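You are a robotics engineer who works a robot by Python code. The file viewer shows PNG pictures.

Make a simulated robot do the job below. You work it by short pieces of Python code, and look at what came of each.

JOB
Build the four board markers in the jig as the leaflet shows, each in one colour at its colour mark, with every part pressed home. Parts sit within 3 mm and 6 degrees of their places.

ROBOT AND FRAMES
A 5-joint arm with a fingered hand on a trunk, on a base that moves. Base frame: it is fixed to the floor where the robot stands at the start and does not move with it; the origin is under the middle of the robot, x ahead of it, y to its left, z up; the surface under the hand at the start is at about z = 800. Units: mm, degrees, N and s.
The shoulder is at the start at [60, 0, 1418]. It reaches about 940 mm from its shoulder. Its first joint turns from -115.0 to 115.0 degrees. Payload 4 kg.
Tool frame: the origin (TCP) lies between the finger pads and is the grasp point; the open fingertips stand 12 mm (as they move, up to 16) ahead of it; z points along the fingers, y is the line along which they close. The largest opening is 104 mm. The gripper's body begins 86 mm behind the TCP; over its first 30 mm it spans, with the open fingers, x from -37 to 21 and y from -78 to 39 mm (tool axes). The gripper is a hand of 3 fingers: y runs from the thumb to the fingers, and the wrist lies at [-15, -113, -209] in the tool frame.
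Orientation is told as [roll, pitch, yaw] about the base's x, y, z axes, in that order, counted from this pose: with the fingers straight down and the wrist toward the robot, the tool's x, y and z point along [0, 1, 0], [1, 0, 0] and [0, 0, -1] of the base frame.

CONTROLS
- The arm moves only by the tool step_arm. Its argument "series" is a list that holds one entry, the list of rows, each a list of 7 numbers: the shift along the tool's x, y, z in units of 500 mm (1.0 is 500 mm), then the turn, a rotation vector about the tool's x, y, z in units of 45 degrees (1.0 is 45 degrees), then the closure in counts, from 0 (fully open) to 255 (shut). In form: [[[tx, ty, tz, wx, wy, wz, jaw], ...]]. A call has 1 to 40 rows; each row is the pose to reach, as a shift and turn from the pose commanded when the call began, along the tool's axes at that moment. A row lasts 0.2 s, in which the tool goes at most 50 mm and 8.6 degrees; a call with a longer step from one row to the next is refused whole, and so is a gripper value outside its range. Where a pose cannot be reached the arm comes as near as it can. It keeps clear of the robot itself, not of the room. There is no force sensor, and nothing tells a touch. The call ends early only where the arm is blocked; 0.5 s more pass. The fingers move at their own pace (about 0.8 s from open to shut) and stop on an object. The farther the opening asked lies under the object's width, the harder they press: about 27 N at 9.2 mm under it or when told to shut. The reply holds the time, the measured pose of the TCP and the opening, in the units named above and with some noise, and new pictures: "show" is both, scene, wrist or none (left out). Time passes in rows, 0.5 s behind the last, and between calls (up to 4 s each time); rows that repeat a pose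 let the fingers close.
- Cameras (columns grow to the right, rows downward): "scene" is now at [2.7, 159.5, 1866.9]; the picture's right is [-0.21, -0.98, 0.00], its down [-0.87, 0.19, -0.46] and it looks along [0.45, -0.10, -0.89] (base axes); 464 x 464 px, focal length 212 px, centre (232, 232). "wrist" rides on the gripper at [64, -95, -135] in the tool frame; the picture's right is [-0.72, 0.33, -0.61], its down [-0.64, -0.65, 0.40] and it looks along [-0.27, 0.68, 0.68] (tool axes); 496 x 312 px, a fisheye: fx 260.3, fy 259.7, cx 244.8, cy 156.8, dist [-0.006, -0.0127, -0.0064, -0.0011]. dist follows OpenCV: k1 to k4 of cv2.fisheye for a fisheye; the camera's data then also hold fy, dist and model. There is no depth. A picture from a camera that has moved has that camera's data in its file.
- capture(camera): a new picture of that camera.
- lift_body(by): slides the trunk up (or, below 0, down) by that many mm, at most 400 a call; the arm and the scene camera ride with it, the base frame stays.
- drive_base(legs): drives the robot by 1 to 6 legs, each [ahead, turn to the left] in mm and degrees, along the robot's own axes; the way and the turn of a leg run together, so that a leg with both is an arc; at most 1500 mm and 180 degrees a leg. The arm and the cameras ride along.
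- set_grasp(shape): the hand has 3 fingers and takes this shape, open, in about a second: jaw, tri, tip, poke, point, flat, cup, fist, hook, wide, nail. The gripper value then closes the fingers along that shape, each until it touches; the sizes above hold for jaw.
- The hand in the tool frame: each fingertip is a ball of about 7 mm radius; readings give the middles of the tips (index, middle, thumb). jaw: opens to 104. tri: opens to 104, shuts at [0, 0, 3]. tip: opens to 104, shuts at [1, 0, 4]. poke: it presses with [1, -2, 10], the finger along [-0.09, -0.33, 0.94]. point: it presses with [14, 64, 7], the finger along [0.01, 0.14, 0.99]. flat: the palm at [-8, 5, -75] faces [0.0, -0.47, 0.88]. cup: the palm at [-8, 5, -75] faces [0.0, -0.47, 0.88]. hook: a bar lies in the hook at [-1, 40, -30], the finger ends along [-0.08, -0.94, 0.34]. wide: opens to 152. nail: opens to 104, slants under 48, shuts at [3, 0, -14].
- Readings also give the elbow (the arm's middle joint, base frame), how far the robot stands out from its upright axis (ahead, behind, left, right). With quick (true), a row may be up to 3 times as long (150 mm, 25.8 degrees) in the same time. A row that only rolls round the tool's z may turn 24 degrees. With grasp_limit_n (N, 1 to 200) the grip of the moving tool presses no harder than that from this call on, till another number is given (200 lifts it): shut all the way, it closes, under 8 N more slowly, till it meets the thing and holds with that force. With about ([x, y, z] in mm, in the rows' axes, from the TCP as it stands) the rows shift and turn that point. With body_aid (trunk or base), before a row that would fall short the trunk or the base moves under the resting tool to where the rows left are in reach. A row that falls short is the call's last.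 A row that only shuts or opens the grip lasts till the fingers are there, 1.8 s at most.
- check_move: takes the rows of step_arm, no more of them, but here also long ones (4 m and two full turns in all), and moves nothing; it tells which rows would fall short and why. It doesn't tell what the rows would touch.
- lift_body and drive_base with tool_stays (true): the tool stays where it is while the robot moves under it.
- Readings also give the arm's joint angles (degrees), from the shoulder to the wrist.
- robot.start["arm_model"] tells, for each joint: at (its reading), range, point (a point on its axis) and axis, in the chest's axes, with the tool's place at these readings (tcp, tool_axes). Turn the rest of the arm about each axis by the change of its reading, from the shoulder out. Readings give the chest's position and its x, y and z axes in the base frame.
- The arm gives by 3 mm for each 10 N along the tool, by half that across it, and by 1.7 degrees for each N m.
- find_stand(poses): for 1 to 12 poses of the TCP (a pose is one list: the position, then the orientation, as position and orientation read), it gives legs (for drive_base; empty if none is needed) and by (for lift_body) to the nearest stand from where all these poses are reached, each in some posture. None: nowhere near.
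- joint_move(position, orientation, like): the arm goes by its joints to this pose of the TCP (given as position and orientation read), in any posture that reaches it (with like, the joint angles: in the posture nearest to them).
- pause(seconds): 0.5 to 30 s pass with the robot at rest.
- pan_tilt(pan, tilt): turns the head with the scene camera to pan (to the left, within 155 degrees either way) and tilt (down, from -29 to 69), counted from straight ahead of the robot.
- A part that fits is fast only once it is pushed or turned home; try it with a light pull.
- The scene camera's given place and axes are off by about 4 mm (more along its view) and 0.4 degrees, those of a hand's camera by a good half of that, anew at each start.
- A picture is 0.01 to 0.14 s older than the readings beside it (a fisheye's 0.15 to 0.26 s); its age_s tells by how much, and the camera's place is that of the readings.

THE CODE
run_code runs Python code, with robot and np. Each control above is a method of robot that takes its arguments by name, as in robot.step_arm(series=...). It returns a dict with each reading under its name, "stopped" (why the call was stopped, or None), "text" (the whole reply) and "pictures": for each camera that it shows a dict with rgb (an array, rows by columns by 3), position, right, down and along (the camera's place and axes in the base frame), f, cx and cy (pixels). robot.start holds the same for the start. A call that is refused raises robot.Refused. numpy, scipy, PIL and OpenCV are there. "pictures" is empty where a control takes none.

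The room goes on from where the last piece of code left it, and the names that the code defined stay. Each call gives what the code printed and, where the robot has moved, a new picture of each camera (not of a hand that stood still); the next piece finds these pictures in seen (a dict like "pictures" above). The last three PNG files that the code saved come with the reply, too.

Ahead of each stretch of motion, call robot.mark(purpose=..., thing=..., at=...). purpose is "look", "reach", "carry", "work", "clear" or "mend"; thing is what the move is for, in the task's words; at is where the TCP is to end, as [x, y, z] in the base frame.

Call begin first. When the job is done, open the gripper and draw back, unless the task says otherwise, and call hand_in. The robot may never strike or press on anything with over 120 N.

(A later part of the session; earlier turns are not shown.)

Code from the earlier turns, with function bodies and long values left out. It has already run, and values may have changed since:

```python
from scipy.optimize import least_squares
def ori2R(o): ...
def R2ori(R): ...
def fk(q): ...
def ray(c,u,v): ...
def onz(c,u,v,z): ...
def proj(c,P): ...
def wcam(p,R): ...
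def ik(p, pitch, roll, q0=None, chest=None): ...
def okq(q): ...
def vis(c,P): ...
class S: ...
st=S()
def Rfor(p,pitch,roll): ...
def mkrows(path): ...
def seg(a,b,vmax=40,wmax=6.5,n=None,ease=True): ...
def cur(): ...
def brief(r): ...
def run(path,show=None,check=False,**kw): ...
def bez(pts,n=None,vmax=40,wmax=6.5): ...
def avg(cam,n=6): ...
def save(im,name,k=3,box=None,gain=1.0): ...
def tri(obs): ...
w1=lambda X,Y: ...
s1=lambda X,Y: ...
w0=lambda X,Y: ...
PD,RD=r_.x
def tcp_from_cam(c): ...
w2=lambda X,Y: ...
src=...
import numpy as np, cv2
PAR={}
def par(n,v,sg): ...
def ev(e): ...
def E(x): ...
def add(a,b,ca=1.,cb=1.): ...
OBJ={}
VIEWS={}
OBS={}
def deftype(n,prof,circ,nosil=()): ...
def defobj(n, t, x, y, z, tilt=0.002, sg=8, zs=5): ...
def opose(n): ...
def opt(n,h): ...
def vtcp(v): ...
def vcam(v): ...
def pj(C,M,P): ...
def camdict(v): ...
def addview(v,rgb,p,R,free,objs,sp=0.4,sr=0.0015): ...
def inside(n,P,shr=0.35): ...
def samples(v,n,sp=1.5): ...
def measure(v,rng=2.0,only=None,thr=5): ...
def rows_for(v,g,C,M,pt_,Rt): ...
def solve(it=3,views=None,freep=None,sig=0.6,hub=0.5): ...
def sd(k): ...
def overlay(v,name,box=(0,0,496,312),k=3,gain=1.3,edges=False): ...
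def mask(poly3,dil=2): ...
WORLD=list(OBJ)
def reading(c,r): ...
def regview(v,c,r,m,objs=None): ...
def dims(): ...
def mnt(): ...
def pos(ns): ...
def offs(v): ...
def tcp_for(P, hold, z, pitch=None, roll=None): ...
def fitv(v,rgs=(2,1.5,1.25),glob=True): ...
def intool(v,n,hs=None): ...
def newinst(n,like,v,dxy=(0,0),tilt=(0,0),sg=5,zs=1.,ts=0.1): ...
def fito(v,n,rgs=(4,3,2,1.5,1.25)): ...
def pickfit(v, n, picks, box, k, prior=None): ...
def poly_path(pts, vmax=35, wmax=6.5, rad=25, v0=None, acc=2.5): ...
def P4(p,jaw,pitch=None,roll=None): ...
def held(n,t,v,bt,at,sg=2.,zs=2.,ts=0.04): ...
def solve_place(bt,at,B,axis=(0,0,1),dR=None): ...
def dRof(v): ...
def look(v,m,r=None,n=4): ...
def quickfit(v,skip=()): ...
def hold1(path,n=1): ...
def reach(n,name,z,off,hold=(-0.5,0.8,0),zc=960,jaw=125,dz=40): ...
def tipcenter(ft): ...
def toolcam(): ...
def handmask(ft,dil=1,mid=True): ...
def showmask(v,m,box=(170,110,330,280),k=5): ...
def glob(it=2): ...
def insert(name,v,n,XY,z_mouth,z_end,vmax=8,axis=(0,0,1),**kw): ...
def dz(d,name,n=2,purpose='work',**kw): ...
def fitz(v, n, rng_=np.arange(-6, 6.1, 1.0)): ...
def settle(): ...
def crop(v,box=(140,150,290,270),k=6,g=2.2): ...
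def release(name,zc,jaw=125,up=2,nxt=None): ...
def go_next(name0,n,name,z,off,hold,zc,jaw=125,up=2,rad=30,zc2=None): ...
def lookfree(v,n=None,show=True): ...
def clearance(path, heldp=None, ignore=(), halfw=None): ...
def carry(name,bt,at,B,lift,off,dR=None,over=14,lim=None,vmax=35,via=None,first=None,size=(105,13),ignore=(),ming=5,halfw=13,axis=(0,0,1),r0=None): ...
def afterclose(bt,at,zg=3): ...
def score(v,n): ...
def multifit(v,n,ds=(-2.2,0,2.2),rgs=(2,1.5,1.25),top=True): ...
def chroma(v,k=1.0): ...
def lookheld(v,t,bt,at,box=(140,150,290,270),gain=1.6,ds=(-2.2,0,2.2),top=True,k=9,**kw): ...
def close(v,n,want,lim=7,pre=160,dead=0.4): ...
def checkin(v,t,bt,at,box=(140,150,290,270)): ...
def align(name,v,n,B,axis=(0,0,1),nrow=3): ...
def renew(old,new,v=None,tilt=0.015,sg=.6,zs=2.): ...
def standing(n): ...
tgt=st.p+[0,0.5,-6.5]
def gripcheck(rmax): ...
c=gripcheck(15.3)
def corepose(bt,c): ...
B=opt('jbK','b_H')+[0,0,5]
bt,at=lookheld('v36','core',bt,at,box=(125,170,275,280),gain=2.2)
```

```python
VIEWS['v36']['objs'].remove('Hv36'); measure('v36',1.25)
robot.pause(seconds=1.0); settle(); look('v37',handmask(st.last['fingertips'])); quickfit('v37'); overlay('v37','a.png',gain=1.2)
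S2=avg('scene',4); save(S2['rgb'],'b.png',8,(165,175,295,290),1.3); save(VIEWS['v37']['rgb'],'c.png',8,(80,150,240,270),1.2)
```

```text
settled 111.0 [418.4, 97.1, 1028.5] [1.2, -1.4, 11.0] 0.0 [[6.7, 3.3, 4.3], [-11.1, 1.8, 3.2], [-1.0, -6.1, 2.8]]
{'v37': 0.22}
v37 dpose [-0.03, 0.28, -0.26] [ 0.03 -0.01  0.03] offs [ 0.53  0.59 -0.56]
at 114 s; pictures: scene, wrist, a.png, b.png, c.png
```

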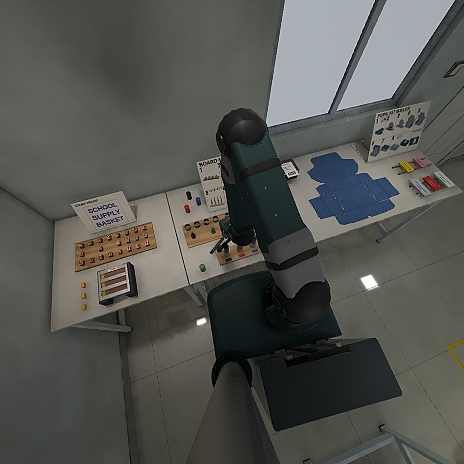

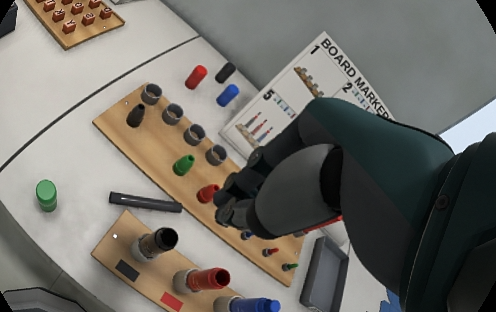

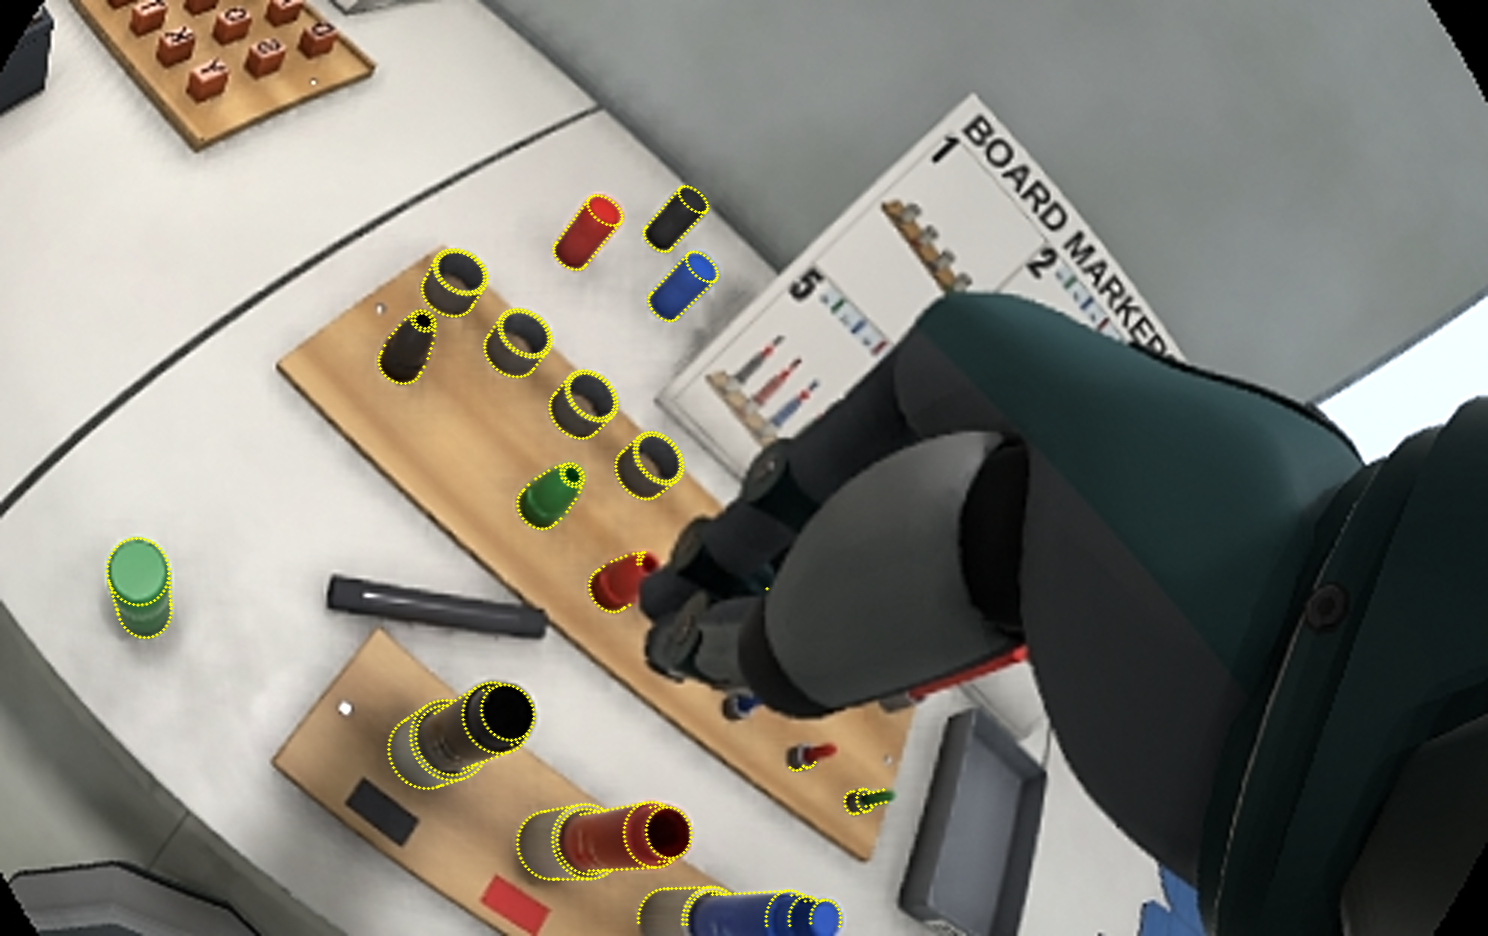

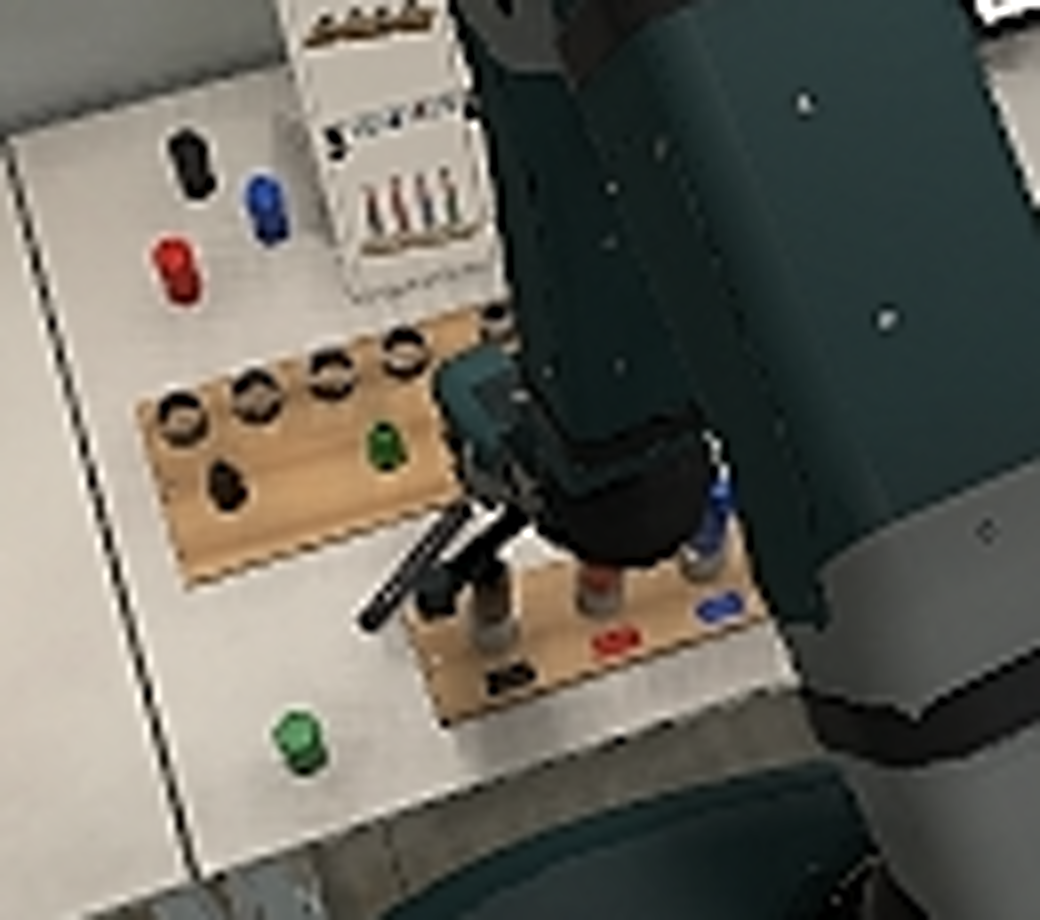

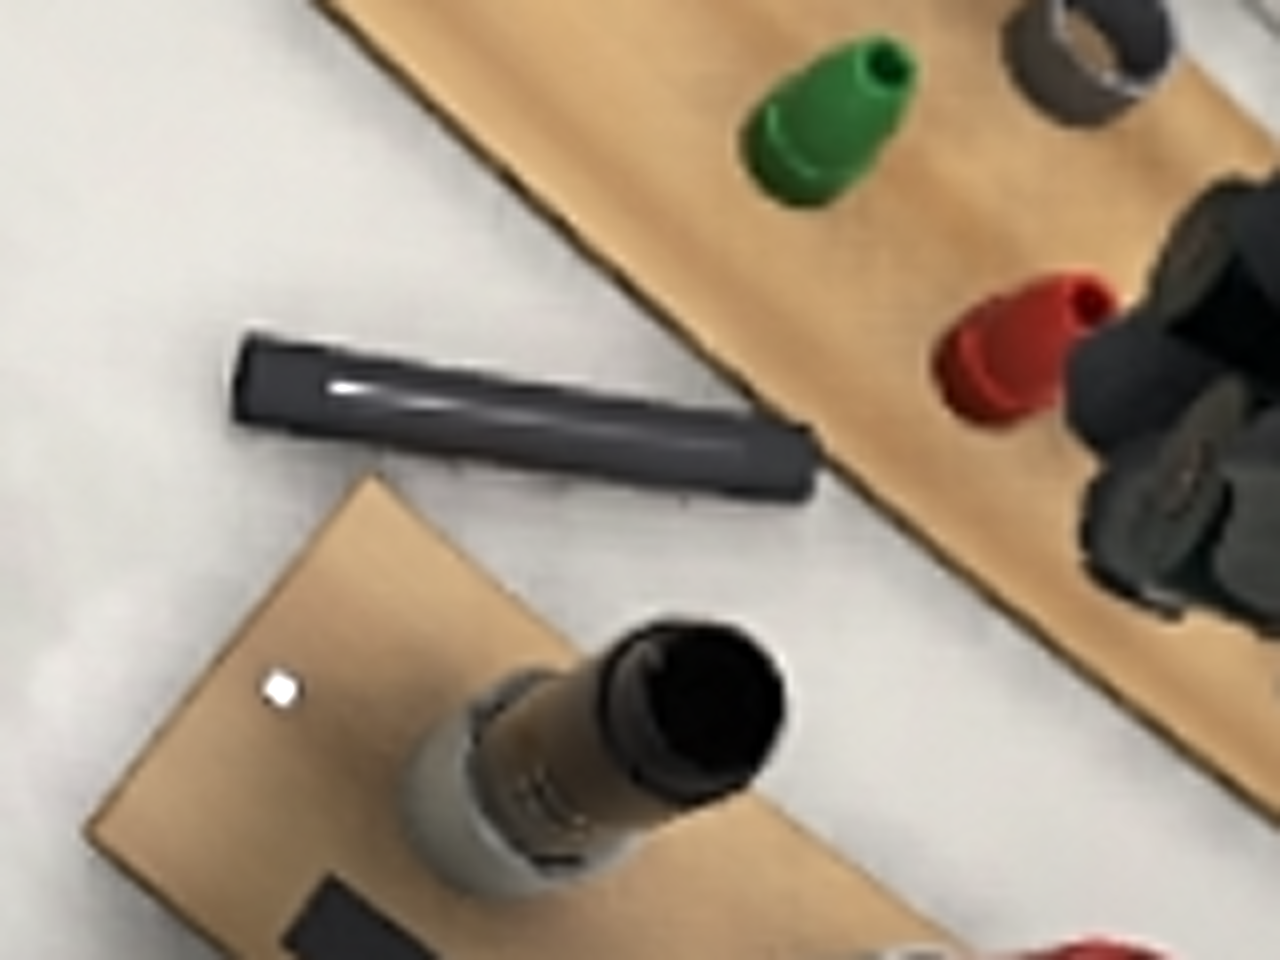

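```python
cd=camdict('v37'); px=lambda X,Y:(80+X/8,150+Y/8)
zt=PAR['zt']; print(zt,PAR['zb'],PAR['zj'])
def fitlying(cd,sil,ends,x0,zc):
    C=cd['position']
    def f(x):
        c=np.array([x[0],x[1],zc]); a=np.array([np.cos(x[2]),np.sin(x[2]),0]); out=[]
        for u,v in sil:
            d=ray(cd,u,v); nn=np.cross(d,a); nn/=np.linalg.norm(nn); out.append(abs((c-C)@nn)-8.2)
        for (u,v),sg in ends:
            ph=np.linspace(0,2*np.pi,90); e=np.cross(a,[0,0,1]); P=c+sg*56*a+8.2*(np.cos(ph)[:,None]*e+np.sin(ph)[:,None]*[0,0,1]); uv=proj(cd,P); t=proj(cd,c+sg*60*a)[0]-proj(cd,c+sg*56*a)[0]; t/=np.linalg.norm(t)
            out.append((uv@t).max()-np.array([u,v])@t)
        return out
    r=least_squares(f,x0); print(r.fun.round(2)); return r.x
x=fitlying(cd,[px(*p) for p in [(260,335),(400,356),(560,382),(700,405),(250,425),(400,447),(560,472),(700,492),(790,500)]],[(px(232,385),-1),(px(817,470),1)],[475,145,-.8],zt+8.2)
LC=np.array([x[0],x[1],zt+8.2]); LA=np.array([np.cos(x[2]),np.sin(x[2]),0]); print(LC.round(1),np.degrees(x[2]).round(1),(LC-56*LA).round(1),(LC+56*LA).round(1))
JC=onz(cd,*px(372,472),PAR['zj']); JC2=onz(cd,*px(85,830),PAR['zj']); print('jig corners',JC.round(1),JC2.round(1))
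LN=np.array([-LA[1],LA[0],0]); print('corner along/across from left end',((JC-(LC-56*LA))@LA).round(1),((JC-LC)@LN).round(1))
print('board edge',onz(cd,*px(320,0),PAR['zb']).round(1),onz(cd,*px(1280,815),PAR['zb']).round(1))
def pose_q(p,pitch,roll): 
    q,e=ik(np.array(p,float),pitch,roll,chest=st.chest); return q,fk(q)[1],e
G=LC-44*LA
for tiltN in (0,):
    r_=least_squares(lambda y: [pose_q(G,y[0],y[1])[1][:,1]@LA,pose_q(G,y[0],y[1])[1][2,1]],[143,-30]); q,R,e=pose_q(G,*r_.x); d=R.T@LA
    print(r_.x,q.round(),R.T.round(2),d.round(2))
for zb_ in (925,880,840):
    bt=d*100; p,pi,ro=solve_place(bt,-d,[417.6,97.8,zb_]); q,R,e=pose_q(p,pi,ro); print(p.round(),round(pi),round(ro),q.round(),e, [np.round(x+st.chest) for x in fk(q)[2][:3]])
```

```text
799.2511691227315 807.2640912818749 811.7229626932432
[-0.35  0.23  0.21 -0.16  0.02 -0.29  0.05  0.37 -0.2   0.09  0.1 ]
[477.  140.8 807.5] -47.6 [439.2 182.2 807.5] [514.8  99.5 807.5]
jig corners [444.8 153.6 811.7] [361.3 143.3 811.7]
corner along/across from left end 24.9 -15.1
board edge [502.4 229.3 807.3] [536.  -26.4 807.3]
[140.63887578 -23.30107932] [-24.  92.   0. 100.   0. -51. -23.] [[-0.65  0.71 -0.25]
 [ 0.74  0.67  0.  ]
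 [ 0.17 -0.19 -0.97]] [-0.97 -0.    0.25]
[ 418.   98. 1025.] 102 81 [  -9.   94.    0.  126.    0. -119.   81.] 3.069544618483633e-11 [array([ 262.,   34., 1049.]), array([ 194.,   23., 1063.]), array([ 392.,   56., 1358.])]
[418.  98. 980.] 102 81 [  -9.  101.    0.  118.    0. -117.   81.] 5.4569682106375694e-12 [array([ 262.,   34., 1004.]), array([ 194.,   23., 1018.]), array([ 383.,   54., 1319.])]
[418.  98. 940.] 102 81 [  -9.  106.    0.  110.    0. -115.   81.] 1.1368683772161603e-12 [array([262.,  34., 964.]), array([194.,  23., 978.]), array([ 371.,   52., 1286.])]
at 114 s; pictures: none, as the robot has not moved
```

```python
ch0=st.chest.copy()
for dzc in (0,-40,-70,-100,-130,-160):
    st.chest=ch0+[0,0,dzc]; out=[]
    for zb_ in (935,920,850):
        p,pi,ro=solve_place(d*100,-d,[417.6,97.8,zb_]); q,R,e=pose_q(p,pi,ro); out.append(q[[1,3,5]].round().tolist())
    for P in [(417.6,97.8,1048),(427,24,1048),(449,173,811)]:
        out.append(pose_q(P,PD,0)[0][[1,3,5]].round().tolist())
    print(dzc,out)
st.chest=ch0
# oblique variants: pinch axis tilted a little about the core
for tl in (-6,-3,0,3,6):
    r_=least_squares(lambda y: [pose_q(G,y[0],y[1])[1][:,1]@LA,pose_q(G,y[0],y[1])[1][2,1]-np.sin(np.radians(tl))],[143,-30]); q,R,e=pose_q(G,*r_.x); dd=R.T@LA
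    p,pi,ro=solve_place(dd*100,-dd,[417.6,97.8,925]); print(tl,r_.x.round(1),dd.round(2),round(pi,1),round(ro,1),pose_q(p,pi,ro)[0].round())
```

```text
0 [[92.0, 128.0, -119.0], [95.0, 126.0, -119.0], [105.0, 112.0, -115.0], [49.0, 141.0, -47.0], [49.0, 141.0, -47.0], [91.0, 100.0, -47.0]]
-40 [[86.0, 135.0, -120.0], [88.0, 133.0, -120.0], [99.0, 120.0, -117.0], [40.0, 145.0, -41.0], [40.0, 145.0, -42.0], [84.0, 107.0, -48.0]]
-70 [[81.0, 140.0, -120.0], [83.0, 138.0, -120.0], [95.0, 126.0, -119.0], [33.0, 147.0, -37.0], [33.0, 147.0, -37.0], [79.0, 112.0, -48.0]]
-100 [[75.0, 145.0, -119.0], [78.0, 143.0, -119.0], [90.0, 131.0, -119.0], [26.0, 148.0, -31.0], [26.0, 149.0, -31.0], [74.0, 116.0, -47.0]]
-130 [[70.0, 150.0, -118.0], [73.0, 147.0, -118.0], [85.0, 136.0, -120.0], [19.0, 149.0, -25.0], [19.0, 149.0, -25.0], [69.0, 120.0, -46.0]]
-160 [[63.0, 154.0, -115.0], [66.0, 152.0, -117.0], [80.0, 141.0, -120.0], [12.0, 149.0, -18.0], [12.0, 150.0, -19.0], [63.0, 124.0, -44.0]]
-6 [147.  -23.2] [-0.98  0.    0.22] 99.9 82.4 [  -9.   95.    0.  125.    0. -120.   82.]
-3 [143.8 -23.3] [-0.97 -0.    0.23] 100.7 81.8 [  -9.   94.    0.  126.    0. -119.   82.]
0 [140.6 -23.3] [-0.97 -0.    0.25] 101.6 81.1 [  -9.   94.    0.  126.    0. -119.   81.]
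3 [137.5 -23.3] [-0.96  0.    0.27] 102.3 80.5 [  -9.   93.    0.  127.    0. -118.   81.]
6 [134.3 -23.2] [-0.96 -0.    0.28] 103.1 79.9 [  -9.   93.    0.  128.    0. -117.   80.]
at 114 s; pictures: none, as the robot has not moved
```

```python
az=np.arctan2(97.8,417.6-60); rad_=np.array([np.cos(az),np.sin(az),0])
for dzc in (0,55):
    st.chest=ch0+[0,0,dzc]
    for zb_ in (935,920,900,880,855):
        out=[]
        for tl in (0,2,4):
            ax=np.array([0,0,1.])+rad_*np.tan(np.radians(tl)); ax/=np.linalg.norm(ax)
            p,pi,ro=solve_place(d*100,-d,[417.6,97.8,zb_],ax); q,R,e=pose_q(p,pi,ro); out.append(q[[1,3,5]].round(1).tolist())
        print(dzc,zb_,out)
st.chest=ch0
```

```text
0 935 [[92.3, 128.3, -119.0], [90.5, 129.4, -116.3], [88.7, 130.4, -113.5]]
0 920 [[94.6, 125.5, -118.5], [92.8, 126.7, -115.9], [91.1, 127.7, -113.2]]
0 900 [[97.6, 121.8, -117.8], [95.9, 123.0, -115.3], [94.1, 124.1, -112.7]]
0 880 [[100.5, 117.9, -116.9], [98.8, 119.2, -114.5], [97.2, 120.3, -112.0]]
0 855 [[104.2, 113.0, -115.6], [102.5, 114.3, -113.3], [100.9, 115.5, -110.9]]
55 935 [[100.5, 117.9, -116.9], [98.8, 119.2, -114.5], [97.2, 120.3, -112.0]]
55 920 [[102.7, 115.0, -116.1], [101.1, 116.3, -113.8], [99.4, 117.4, -111.3]]
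55 900 [[105.6, 110.9, -115.0], [104.0, 112.2, -112.7], [102.4, 113.5, -110.4]]
55 880 [[108.6, 106.7, -113.7], [107.0, 108.1, -111.5], [105.4, 109.4, -109.2]]
55 855 [[112.3, 101.2, -111.9], [110.7, 102.7, -109.8], [109.1, 104.1, -107.6]]
at 114 s; pictures: none, as the robot has not moved
```

```python
src2=src[src.index('def opose'):src.index('def opt(')].replace("a/=np.linalg.norm(a)\n    e1=np.cross([0,1,0],a)","a/=np.linalg.norm(a); Q=o.get('R0',np.eye(3)); a=Q@a\n    e1=np.cross(Q[:,1],a)")
src2+=src[src.index('def rows_for'):src.index('LIN=[]')].replace("acc(o['tx'],J[:,0]*z-J[:,2]*r*rad[:,0]); acc(o['ty'],J[:,1]*z-J[:,2]*r*rad[:,1])","Q=o.get('R0',np.eye(3)); J0=J@Q; rad0=rad@Q; acc(o['tx'],J0[:,0]*z-J0[:,2]*r*rad0[:,0]); acc(o['ty'],J0[:,1]*z-J0[:,2]*r*rad0[:,1])")
src2+=src[src.index('def samples'):src.index('def measure')].replace("if np.min(np.linalg.norm(Q[ok]","if 'R0' not in OBJ[m_] and np.min(np.linalg.norm(Q[ok]")
exec(src2)
b=LC-56.1*LA; defobj('cL','core',b[0],b[1],'zt',tilt=0.02,sg=2); OBJ['cL']['z']={'zt':1.,None:8.1}; OBJ['cL']['R0']=np.stack([np.cross([0,0,1.],LA),[0,0,1.],LA],1); par('cL.ty',0,1e-4)
print(np.linalg.det(OBJ['cL']['R0']))
VIEWS['v37']['objs'].append('cL'); fito('v37','cL',(2,1.5,1.25)); WORLD.append('cL'); print(opose('cL')[:2])
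def lying_grasp(along,hold,zc):
    b,a,_,_=opose('cL'); P=b+a*along; P[2]=zc
    def f(x):
        q=[x[0],x[1],0,x[2],0,x[3]-x[1]-x[2],x[4]]; p,R,_=fk(q); return np.r_[p+st.chest+R@np.array(hold)-P,300*R[:,1]@a,300*R[2,1]]
    x=least_squares(f,[-24,92,100,140,-23]).x; q=[x[0],x[1],0,x[2],0,x[3]-x[1]-x[2],x[4]]; return fk(q)[0]+st.chest,x[3],x[4]
pg,pig,rog=lying_grasp(12.5,(0,-2,3.3),PAR['zt']+9.0); print(pg,pig,rog)
tgt=pg+[0,0,24]-np.array([0.8,0.5,1])
path=poly_path([cur(),(np.r_[tgt[:2],1000],pig,rog,175),(tgt,pig,rog,185)],vmax=35,rad=50,acc=3.5)
WORLD.remove('cL'); clearance(path); WORLD.append('cL')
robot.mark(purpose='mend',thing='black ink core',at=tgt.tolist()); run(path)
lookfree('v38'); fito('v38','cL',(2,1.5,1.25)); overlay('v38','a.png',(120,120,330,290),7,1.5);
```

```text
1.0
cL [438.9 181.8 807.4] [ 38.5 -42.5] 0.21 0.21
(array([438.92714377, 181.81505257, 807.35116912]), array([ 6.71334705e-01, -7.41154312e-01, -7.56802947e-08]))
[448.25565284 174.49496353 811.44959954] 140.7250416151647 -22.888762591063017
gaps [(('jbK', 'hand'), (19.6, [447.0, 174.0, 834.0])), (('sK', 'hand'), (31.9, [447.0, 174.0, 834.0])), (('pG', 'hand'), (64.7, [447.0, 174.0, 834.0])), (('kG', 'hand'), (77.8, [447.0, 174.0, 834.0]))]
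{'time_s': 116.7, 'position': [450.0, 174.5, 834.0], 'orientation': [-14.3, 0.2, 42.2], 'width': 30.9, 'joint angles': [-24.0, 87.4, 0.0, 104.1, 0.0, -50.6, -22.9], 'chest position': [0.0, -0.3, 1418.6], 'stopped': None}
  err [ 2.5  0.5 -0.4] [-0.2  0.1  0. ]
settled 117.2 [450.0, 174.7, 834.3] [-14.3, 0.2, 42.2] 30.9 [[5.8, 21.2, 4.3], [-11.1, 21.6, 4.0], [0.1, -23.5, 2.8]]
{'v38': 0.29}
v38 dpose [-0.46, -0.05, -0.32] [ 0.02 -0.01  0.07] offs [1.66 0.59 0.47]
cL [439.4 181.5 807.4] [ 38.6 -42.4] 0.12 0.11
at 117 s; pictures: scene, wrist, a.png
```

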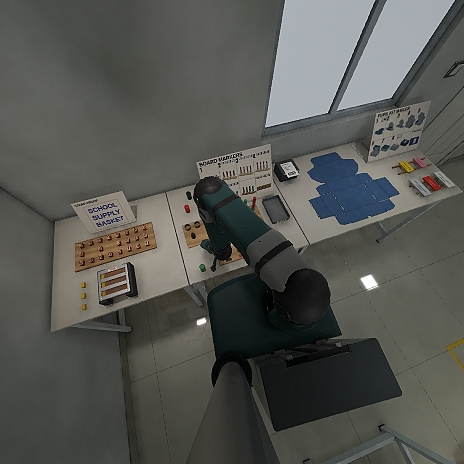

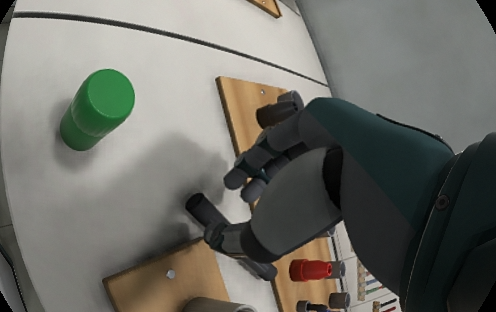

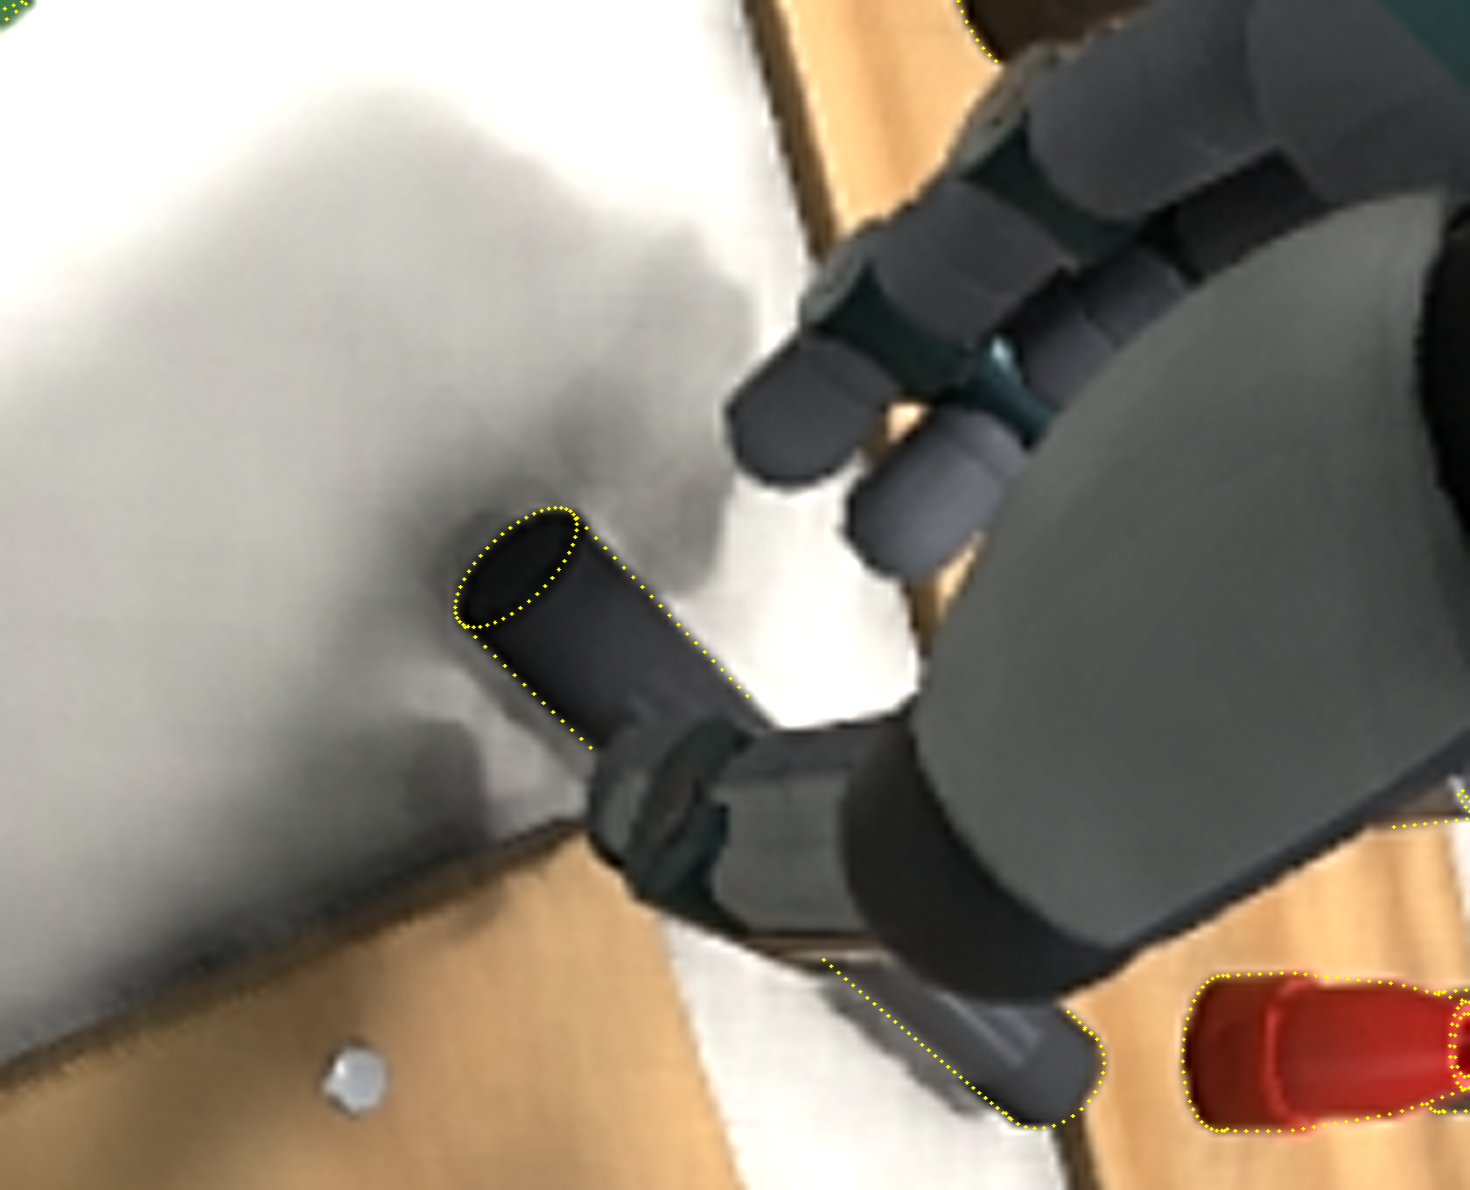

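```python
pg,pig,rog=lying_grasp(12.5,(0,-2,3.3),PAR['zt']+9.3); print(pg,pig,rog)
tgt=pg-offs('v38')-[0,0,0.3]
robot.mark(purpose='mend',thing='black ink core',at=tgt.tolist())
a=(tgt+[0,0,16],pig,rog,195)
run([a]+seg(a,(tgt,pig,rog,195),n=4)); print(st.last['fingertips'])
lookfree('v39',show=False); p,R=vtcp('v39'); b,a_,_,_=opose('cL'); print('core in tool',(R.T@(b+12.5*a_-p)).round(1),(R.T@a_).round(3),'tips world',[(p+R@np.array(f)).round(1) for f in st.last['fingertips']]); overlay('v39','a.png',(120,120,330,290),7,1.5);
```

```text
[448.75368155 174.23077363 811.74767251] 140.68283986728443 -23.091752435161624
{'time_s': 118.7, 'position': [448.8, 174.5, 814.1], 'orientation': [-14.2, -0.2, 42.2], 'width': 23.9, 'joint angles': [-24.2, 91.0, 0.0, 100.2, 0.0, -50.7, -22.7], 'chest position': [-0.3, -0.1, 1418.6], 'stopped': None}
  err [1.7 0.9 3.1] [ 0.3 -0.  -0.1]
[[5.0, 18.0, 4.3], [-10.6, 18.4, 3.9], [1.0, -19.1, 3.0]]
settled 119.2 [448.6, 174.3, 813.7] [-14.3, -0.1, 42.1] 24.7 [[6.0, 18.8, 2.7], [-10.6, 18.4, 3.9], [1.0, -19.1, 3.0]]
{'v39': 0.26}
v39 dpose [0.19, 0.49, -0.35] [ 0.04 -0.1   0.08] offs [1.59 2.18 2.34]
core in tool [-0.5 -3.   6.3] [-0.97   0.001  0.244] tips world [array([459.1, 192.3, 809.3]), array([469.9, 179.9, 812.2]), array([434.4, 163.2, 810.1])]
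at 119 s; pictures: scene, wrist, a.png
```

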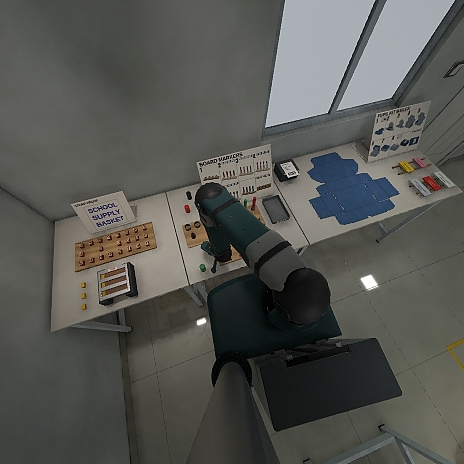

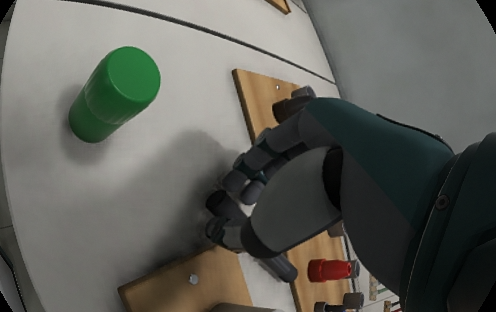

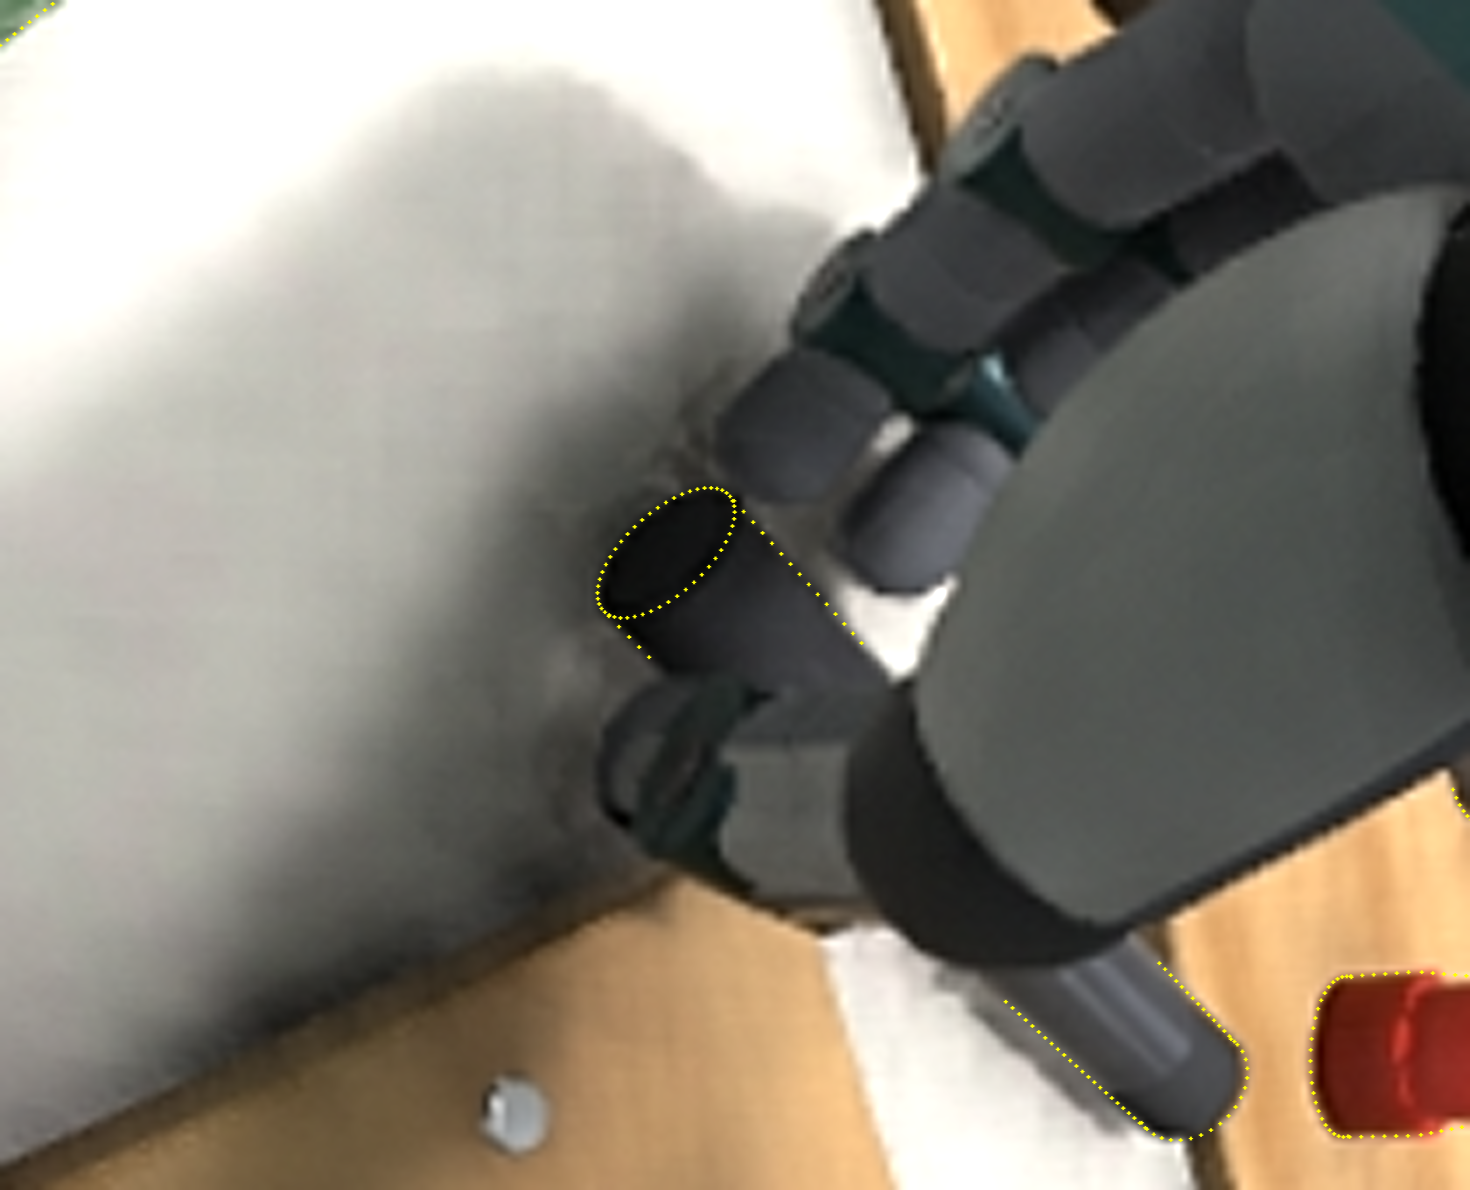

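```python
tgt=st.p+[0,0,-2.5]+st.R@np.array([0,-0.5,0])
robot.mark(purpose='mend',thing='black ink core',at=tgt.tolist())
r=run([(tgt,pig,rog,195),(tgt,pig,rog,195),(tgt,pig,rog,255)],grasp_limit_n=12); print(r['fingertips'])
robot.pause(seconds=0.5); settle()
renew('cL','cL2',sg=3,zs=2); OBJ['cL2']['R0']=OBJ['cL']['R0']; par('cL2.tx',PAR['cL.tx'],0.05); par('cL2.ty',0,0.03)
look('v40',handmask(st.last['fingertips'])); quickfit('v40',['cL2']); fito('v40','cL2',(3,2,1.5,1.25))
p,R=vtcp('v40'); b,a_,_,_=opose('cL2'); print('core in tool',(R.T@(b+12.5*a_-p)).round(1),(R.T@a_).round(3),'tips world',[(p+R@np.array(f)).round(1) for f in st.last['fingertips']]); overlay('v40','a.png',(120,120,330,290),7,1.5);
```

```text
{'time_s': 120.7, 'position': [450.7, 177.6, 814.7], 'orientation': [-14.3, -1.0, 42.1], 'width': 12.0, 'joint angles': [-24.4, 91.1, 0.0, 100.1, 0.0, -51.3, -22.4], 'chest position': [-0.0, 0.1, 1418.0], 'stopped': None}
  err [4.  4.3 6.2] [ 0.7 -0.7 -0.2]
[[5.8, 13.9, 5.2], [-11.1, 12.8, 4.1], [-0.4, -15.9, 3.1]]
settled 121.7 [449.9, 176.8, 814.2] [-14.3, -0.8, 42.1] 11.4 [[6.8, 12.0, 5.0], [-11.0, 9.4, 2.8], [-0.6, -15.2, 2.3]]
{'v40': 0.29}
v40 dpose [-0.28, 0.44, 0.12] [ 0.02 -0.01  0.08] offs [3.19 4.81 5.68]
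cL2 [441.  183.9 808.8] [ 37.5 -43.3] 1.22 0.22
core in tool [-0.8 -3.1  5.9] [-0.966 -0.024  0.256] tips world [array([455.3, 190.2, 807.8]), array([464.5, 176. , 814.3]), array([439.5, 167.1, 811.9])]
at 122 s; pictures: scene, wrist, a.png
```

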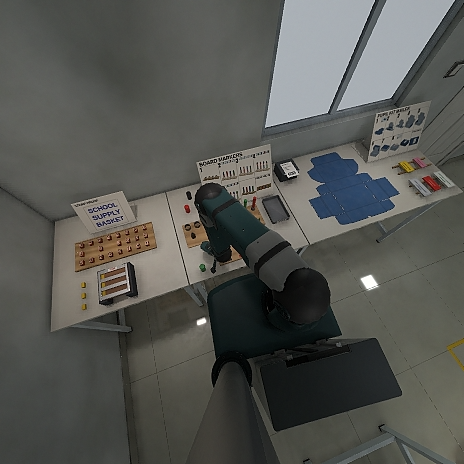

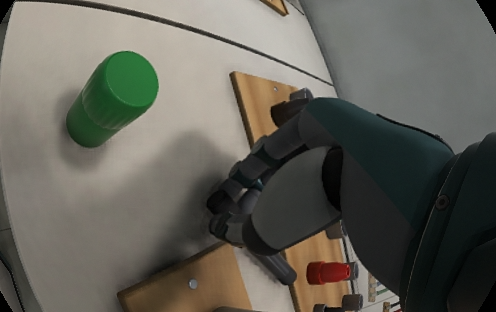

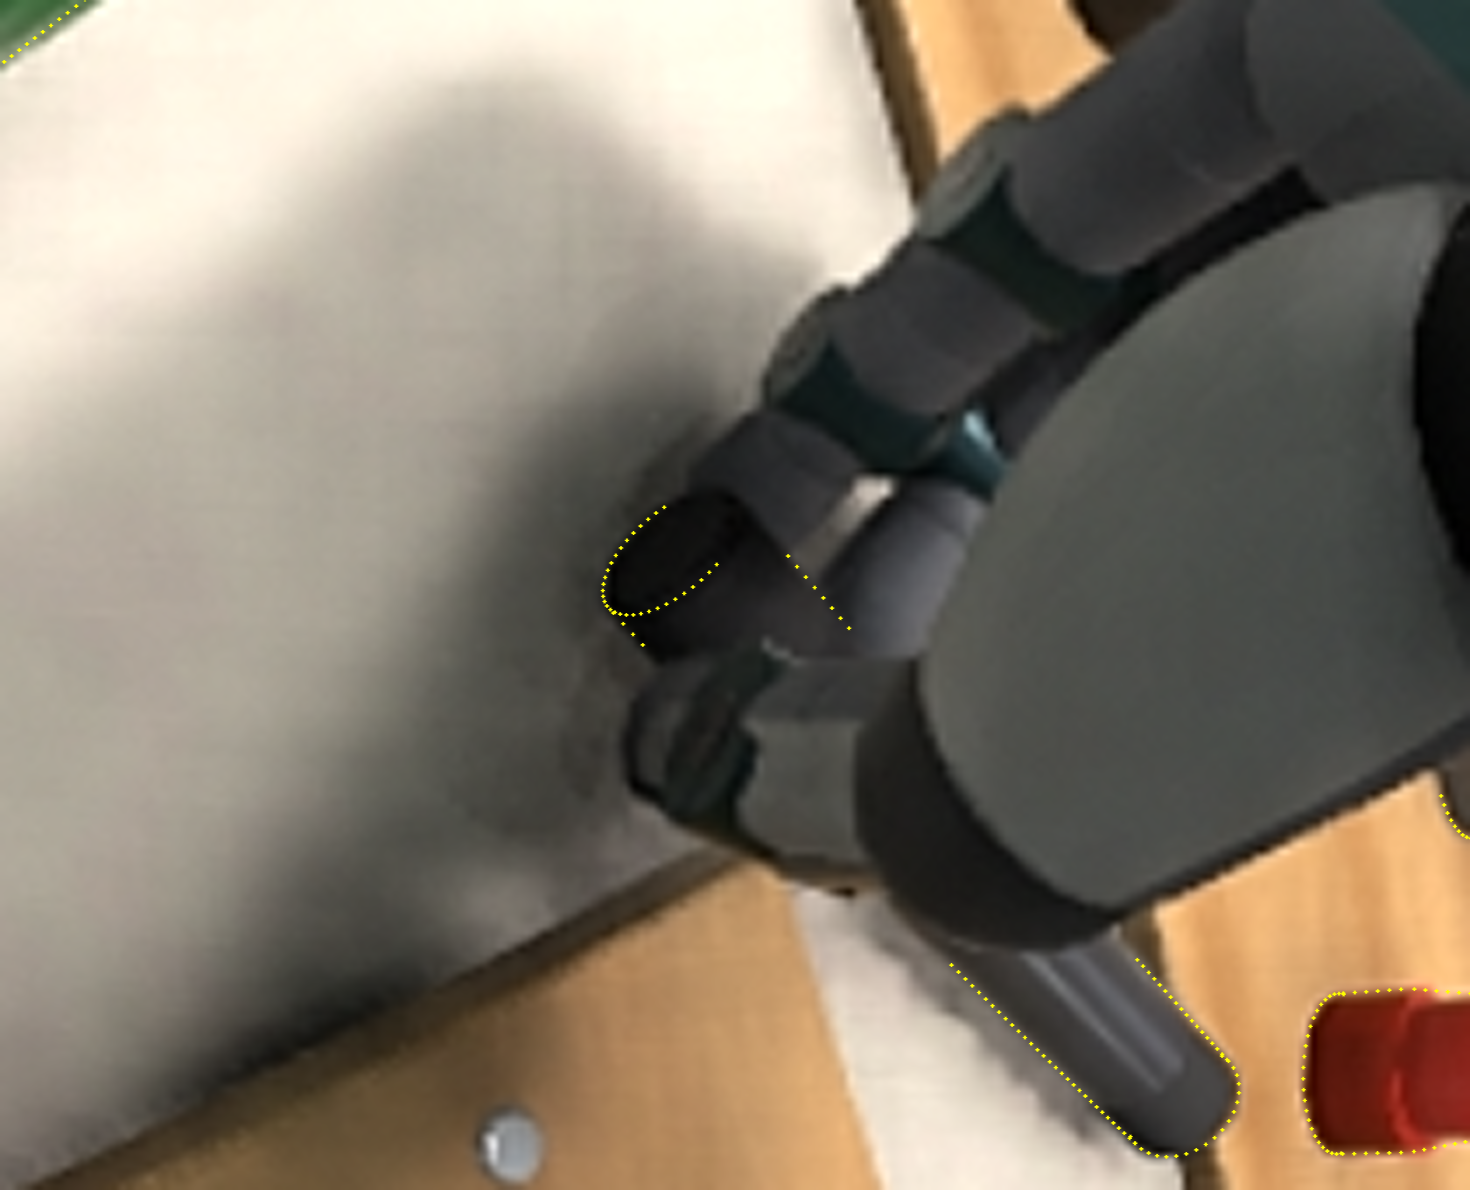

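```python
def relook(v,old,new,tool,k=7,box=(120,120,330,290),gain=1.5,rgs=(3,2,1.5,1.25),sg=2,ts=0.04):
    # held part of any direction: tool=(bt,at)
    if old in WORLD: WORLD.remove(old)
    look(v,handmask(st.last['fingertips'])); quickfit(v); p,R=vtcp(v); b=p+R@tool[0]; a=R@tool[1]
    defobj(new,'core',b[0],b[1],b[2],tilt=ts,sg=sg,zs=sg); e=np.cross(R[:,1],a); e/=np.linalg.norm(e); OBJ[new]['R0']=np.stack([e,np.cross(a,e),a],1); VIEWS[v]['objs'].append(new)
    fito(v,new,rgs); b,a,_,_=opose(new); bt=R.T@(b-p); at=R.T@a; print('end in tool',bt.round(1),'at 12.5',(bt+12.5*at).round(1),at.round(3),'far end',(bt+112.2*at).round(1)); overlay(v,'a.png',box,k,gain); return bt,at
tool=(R.T@(b-p),R.T@a_)
tgt=st.p+[1,1,22]; robot.mark(purpose='mend',thing='black ink core',at=tgt.tolist())
run(seg(cur(),(tgt,pig,rog,255),n=5)); settle(); tool=relook('v41','cL2','cL3',tool)
robot.pause(seconds=1.5); settle(); tool=relook('v42','cL3','cL4',tool)
```

```text
{'time_s': 123.0, 'position': [449.1, 175.1, 830.9], 'orientation': [-14.2, 0.0, 42.2], 'width': 10.3, 'joint angles': [-24.1, 88.0, 0.0, 103.4, 0.0, -50.6, -22.8], 'chest position': [0.2, 1.3, 1418.3], 'stopped': None}
  err [1.4 0.8 0.4] [ 0.1  0.1 -0.2]
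settled 123.5 [449.2, 175.1, 830.8] [-14.2, 0.0, 42.2] 10.3 [[6.4, 10.2, 4.9], [-9.8, 10.7, 2.9], [-0.9, -16.0, 3.4]]
{'v41': 0.27}
v41 dpose [0.14, -0.46, -0.1] [-0.03  0.01  0.06] offs [1.28 1.07 0.66]
cL3 [440.2 180.  824.8] [ 39.3 -41.6] 1.09 0.16
end in tool [10.6 -3.4  3.9] at 12.5 [-1.4 -3.1  7.5] [-0.958  0.019  0.288] far end [-96.8  -1.3  36.1]
settled 125.5 [449.2, 175.1, 830.7] [-14.2, 0.0, 42.2] 11.1 [[6.8, 10.6, 5.2], [-9.9, 9.9, 3.6], [0.2, -16.2, 3.1]]
{'v42': 0.27}
v42 dpose [0.15, -0.42, -0.2] [-0.03  0.    0.06] offs [1.3  1.11 0.48]
cL4 [439.6 180.6 825.1] [ 38.9 -41.9] 1.07 0.17
end in tool [11.3 -3.5  3.2] at 12.5 [-0.6 -3.3  7.1] [-0.95   0.01   0.311] far end [-95.4  -2.4  38.1]
at 126 s; pictures: scene, wrist, a.png
```

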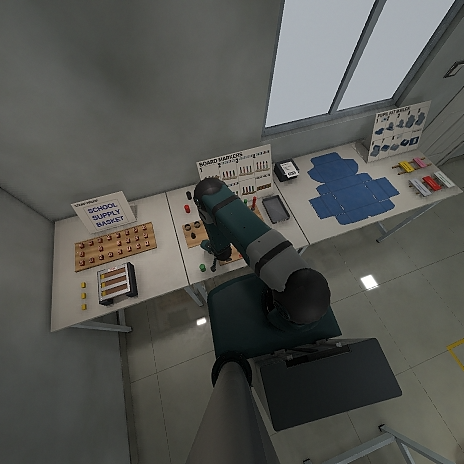

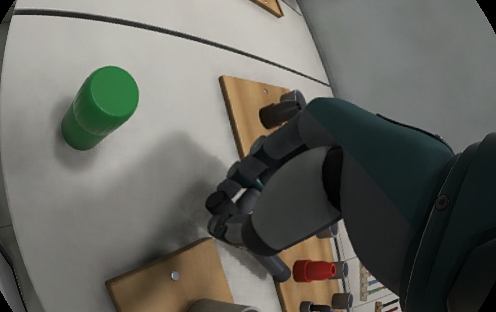

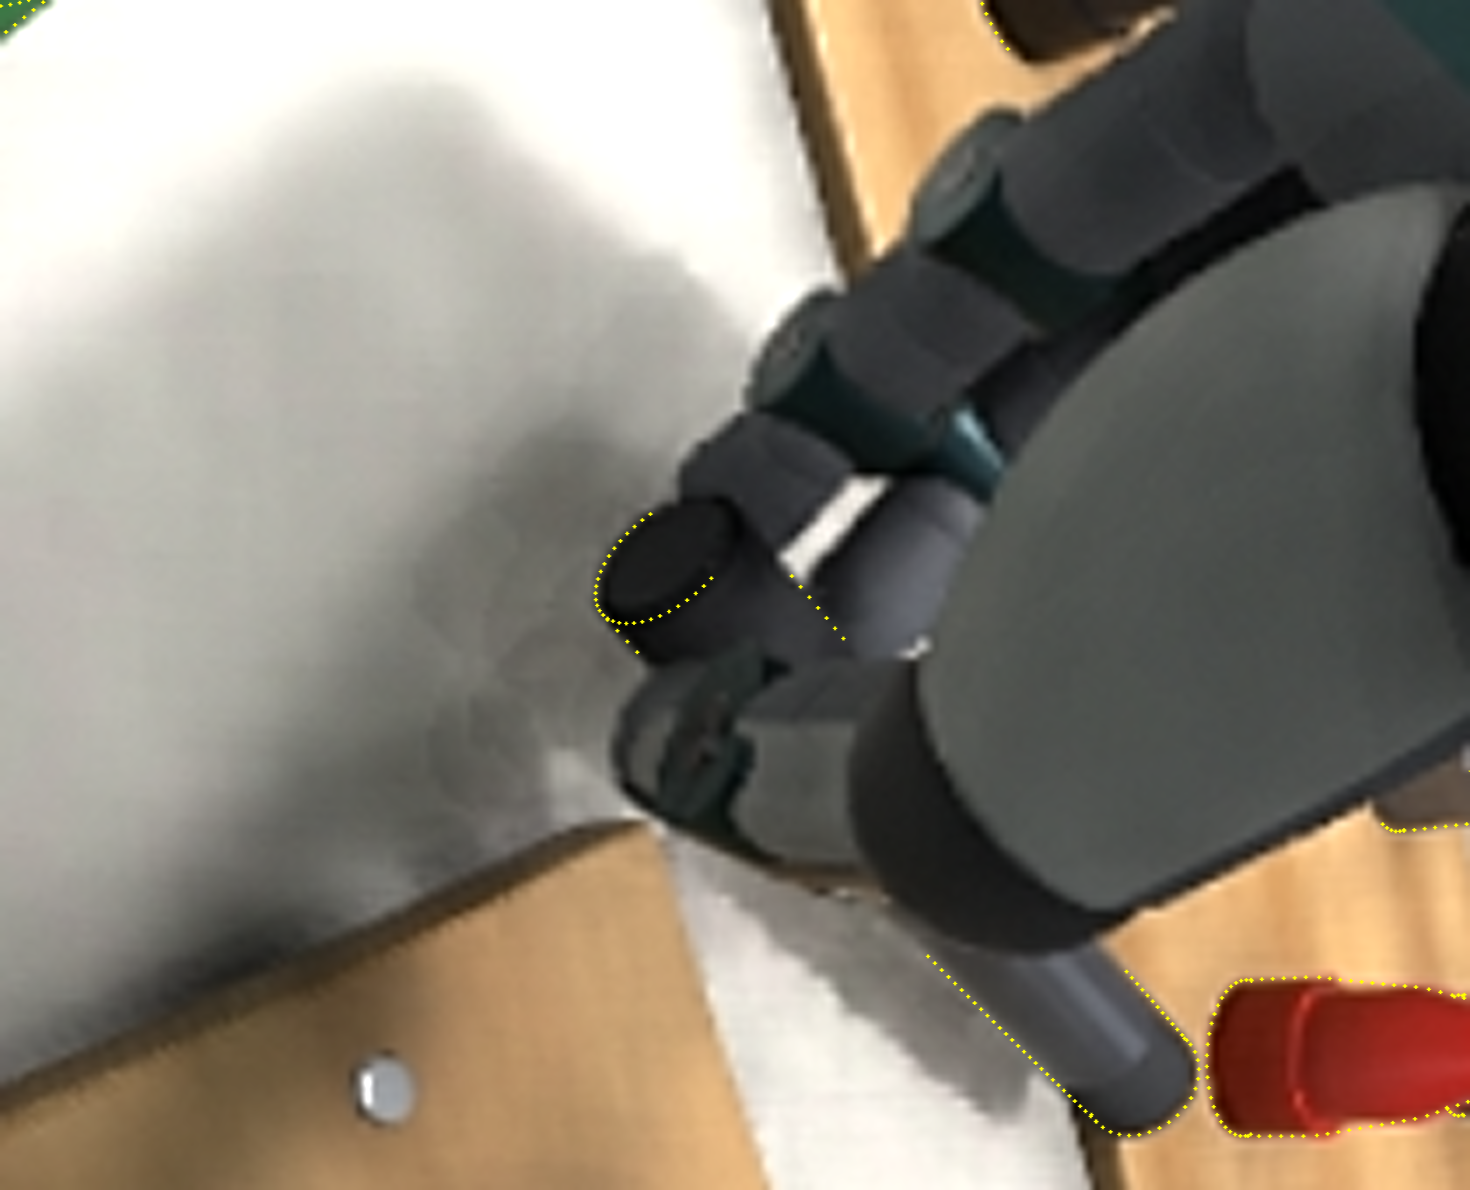

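```python
A=VIEWS['v41']['rgb'].mean(2); B_=VIEWS['v42']['rgb'].mean(2)
im=np.stack([A,B_,B_],-1); save(im,'a.png',10,(190,170,310,295),2.0)
def shift(A,B,box):
    a=A[box[1]:box[3],box[0]:box[2]].astype(np.float32); b=B[box[1]:box[3],box[0]:box[2]].astype(np.float32); W_=np.eye(2,3,dtype=np.float32)
    cv2.findTransformECC(a,b,W_,cv2.MOTION_TRANSLATION,(3,200,1e-6),None,1); return W_[:,2].round(2)
print('far end',shift(A,B_,(268,266,291,286)),'near end',shift(A,B_,(202,188,228,210)),'screw',shift(A,B_,(165,266,186,286)))
```

```text
far end [0.21 1.29] near end [-0.4  -0.77] screw [-0.02 -0.31]
at 126 s; pictures: a.png
```

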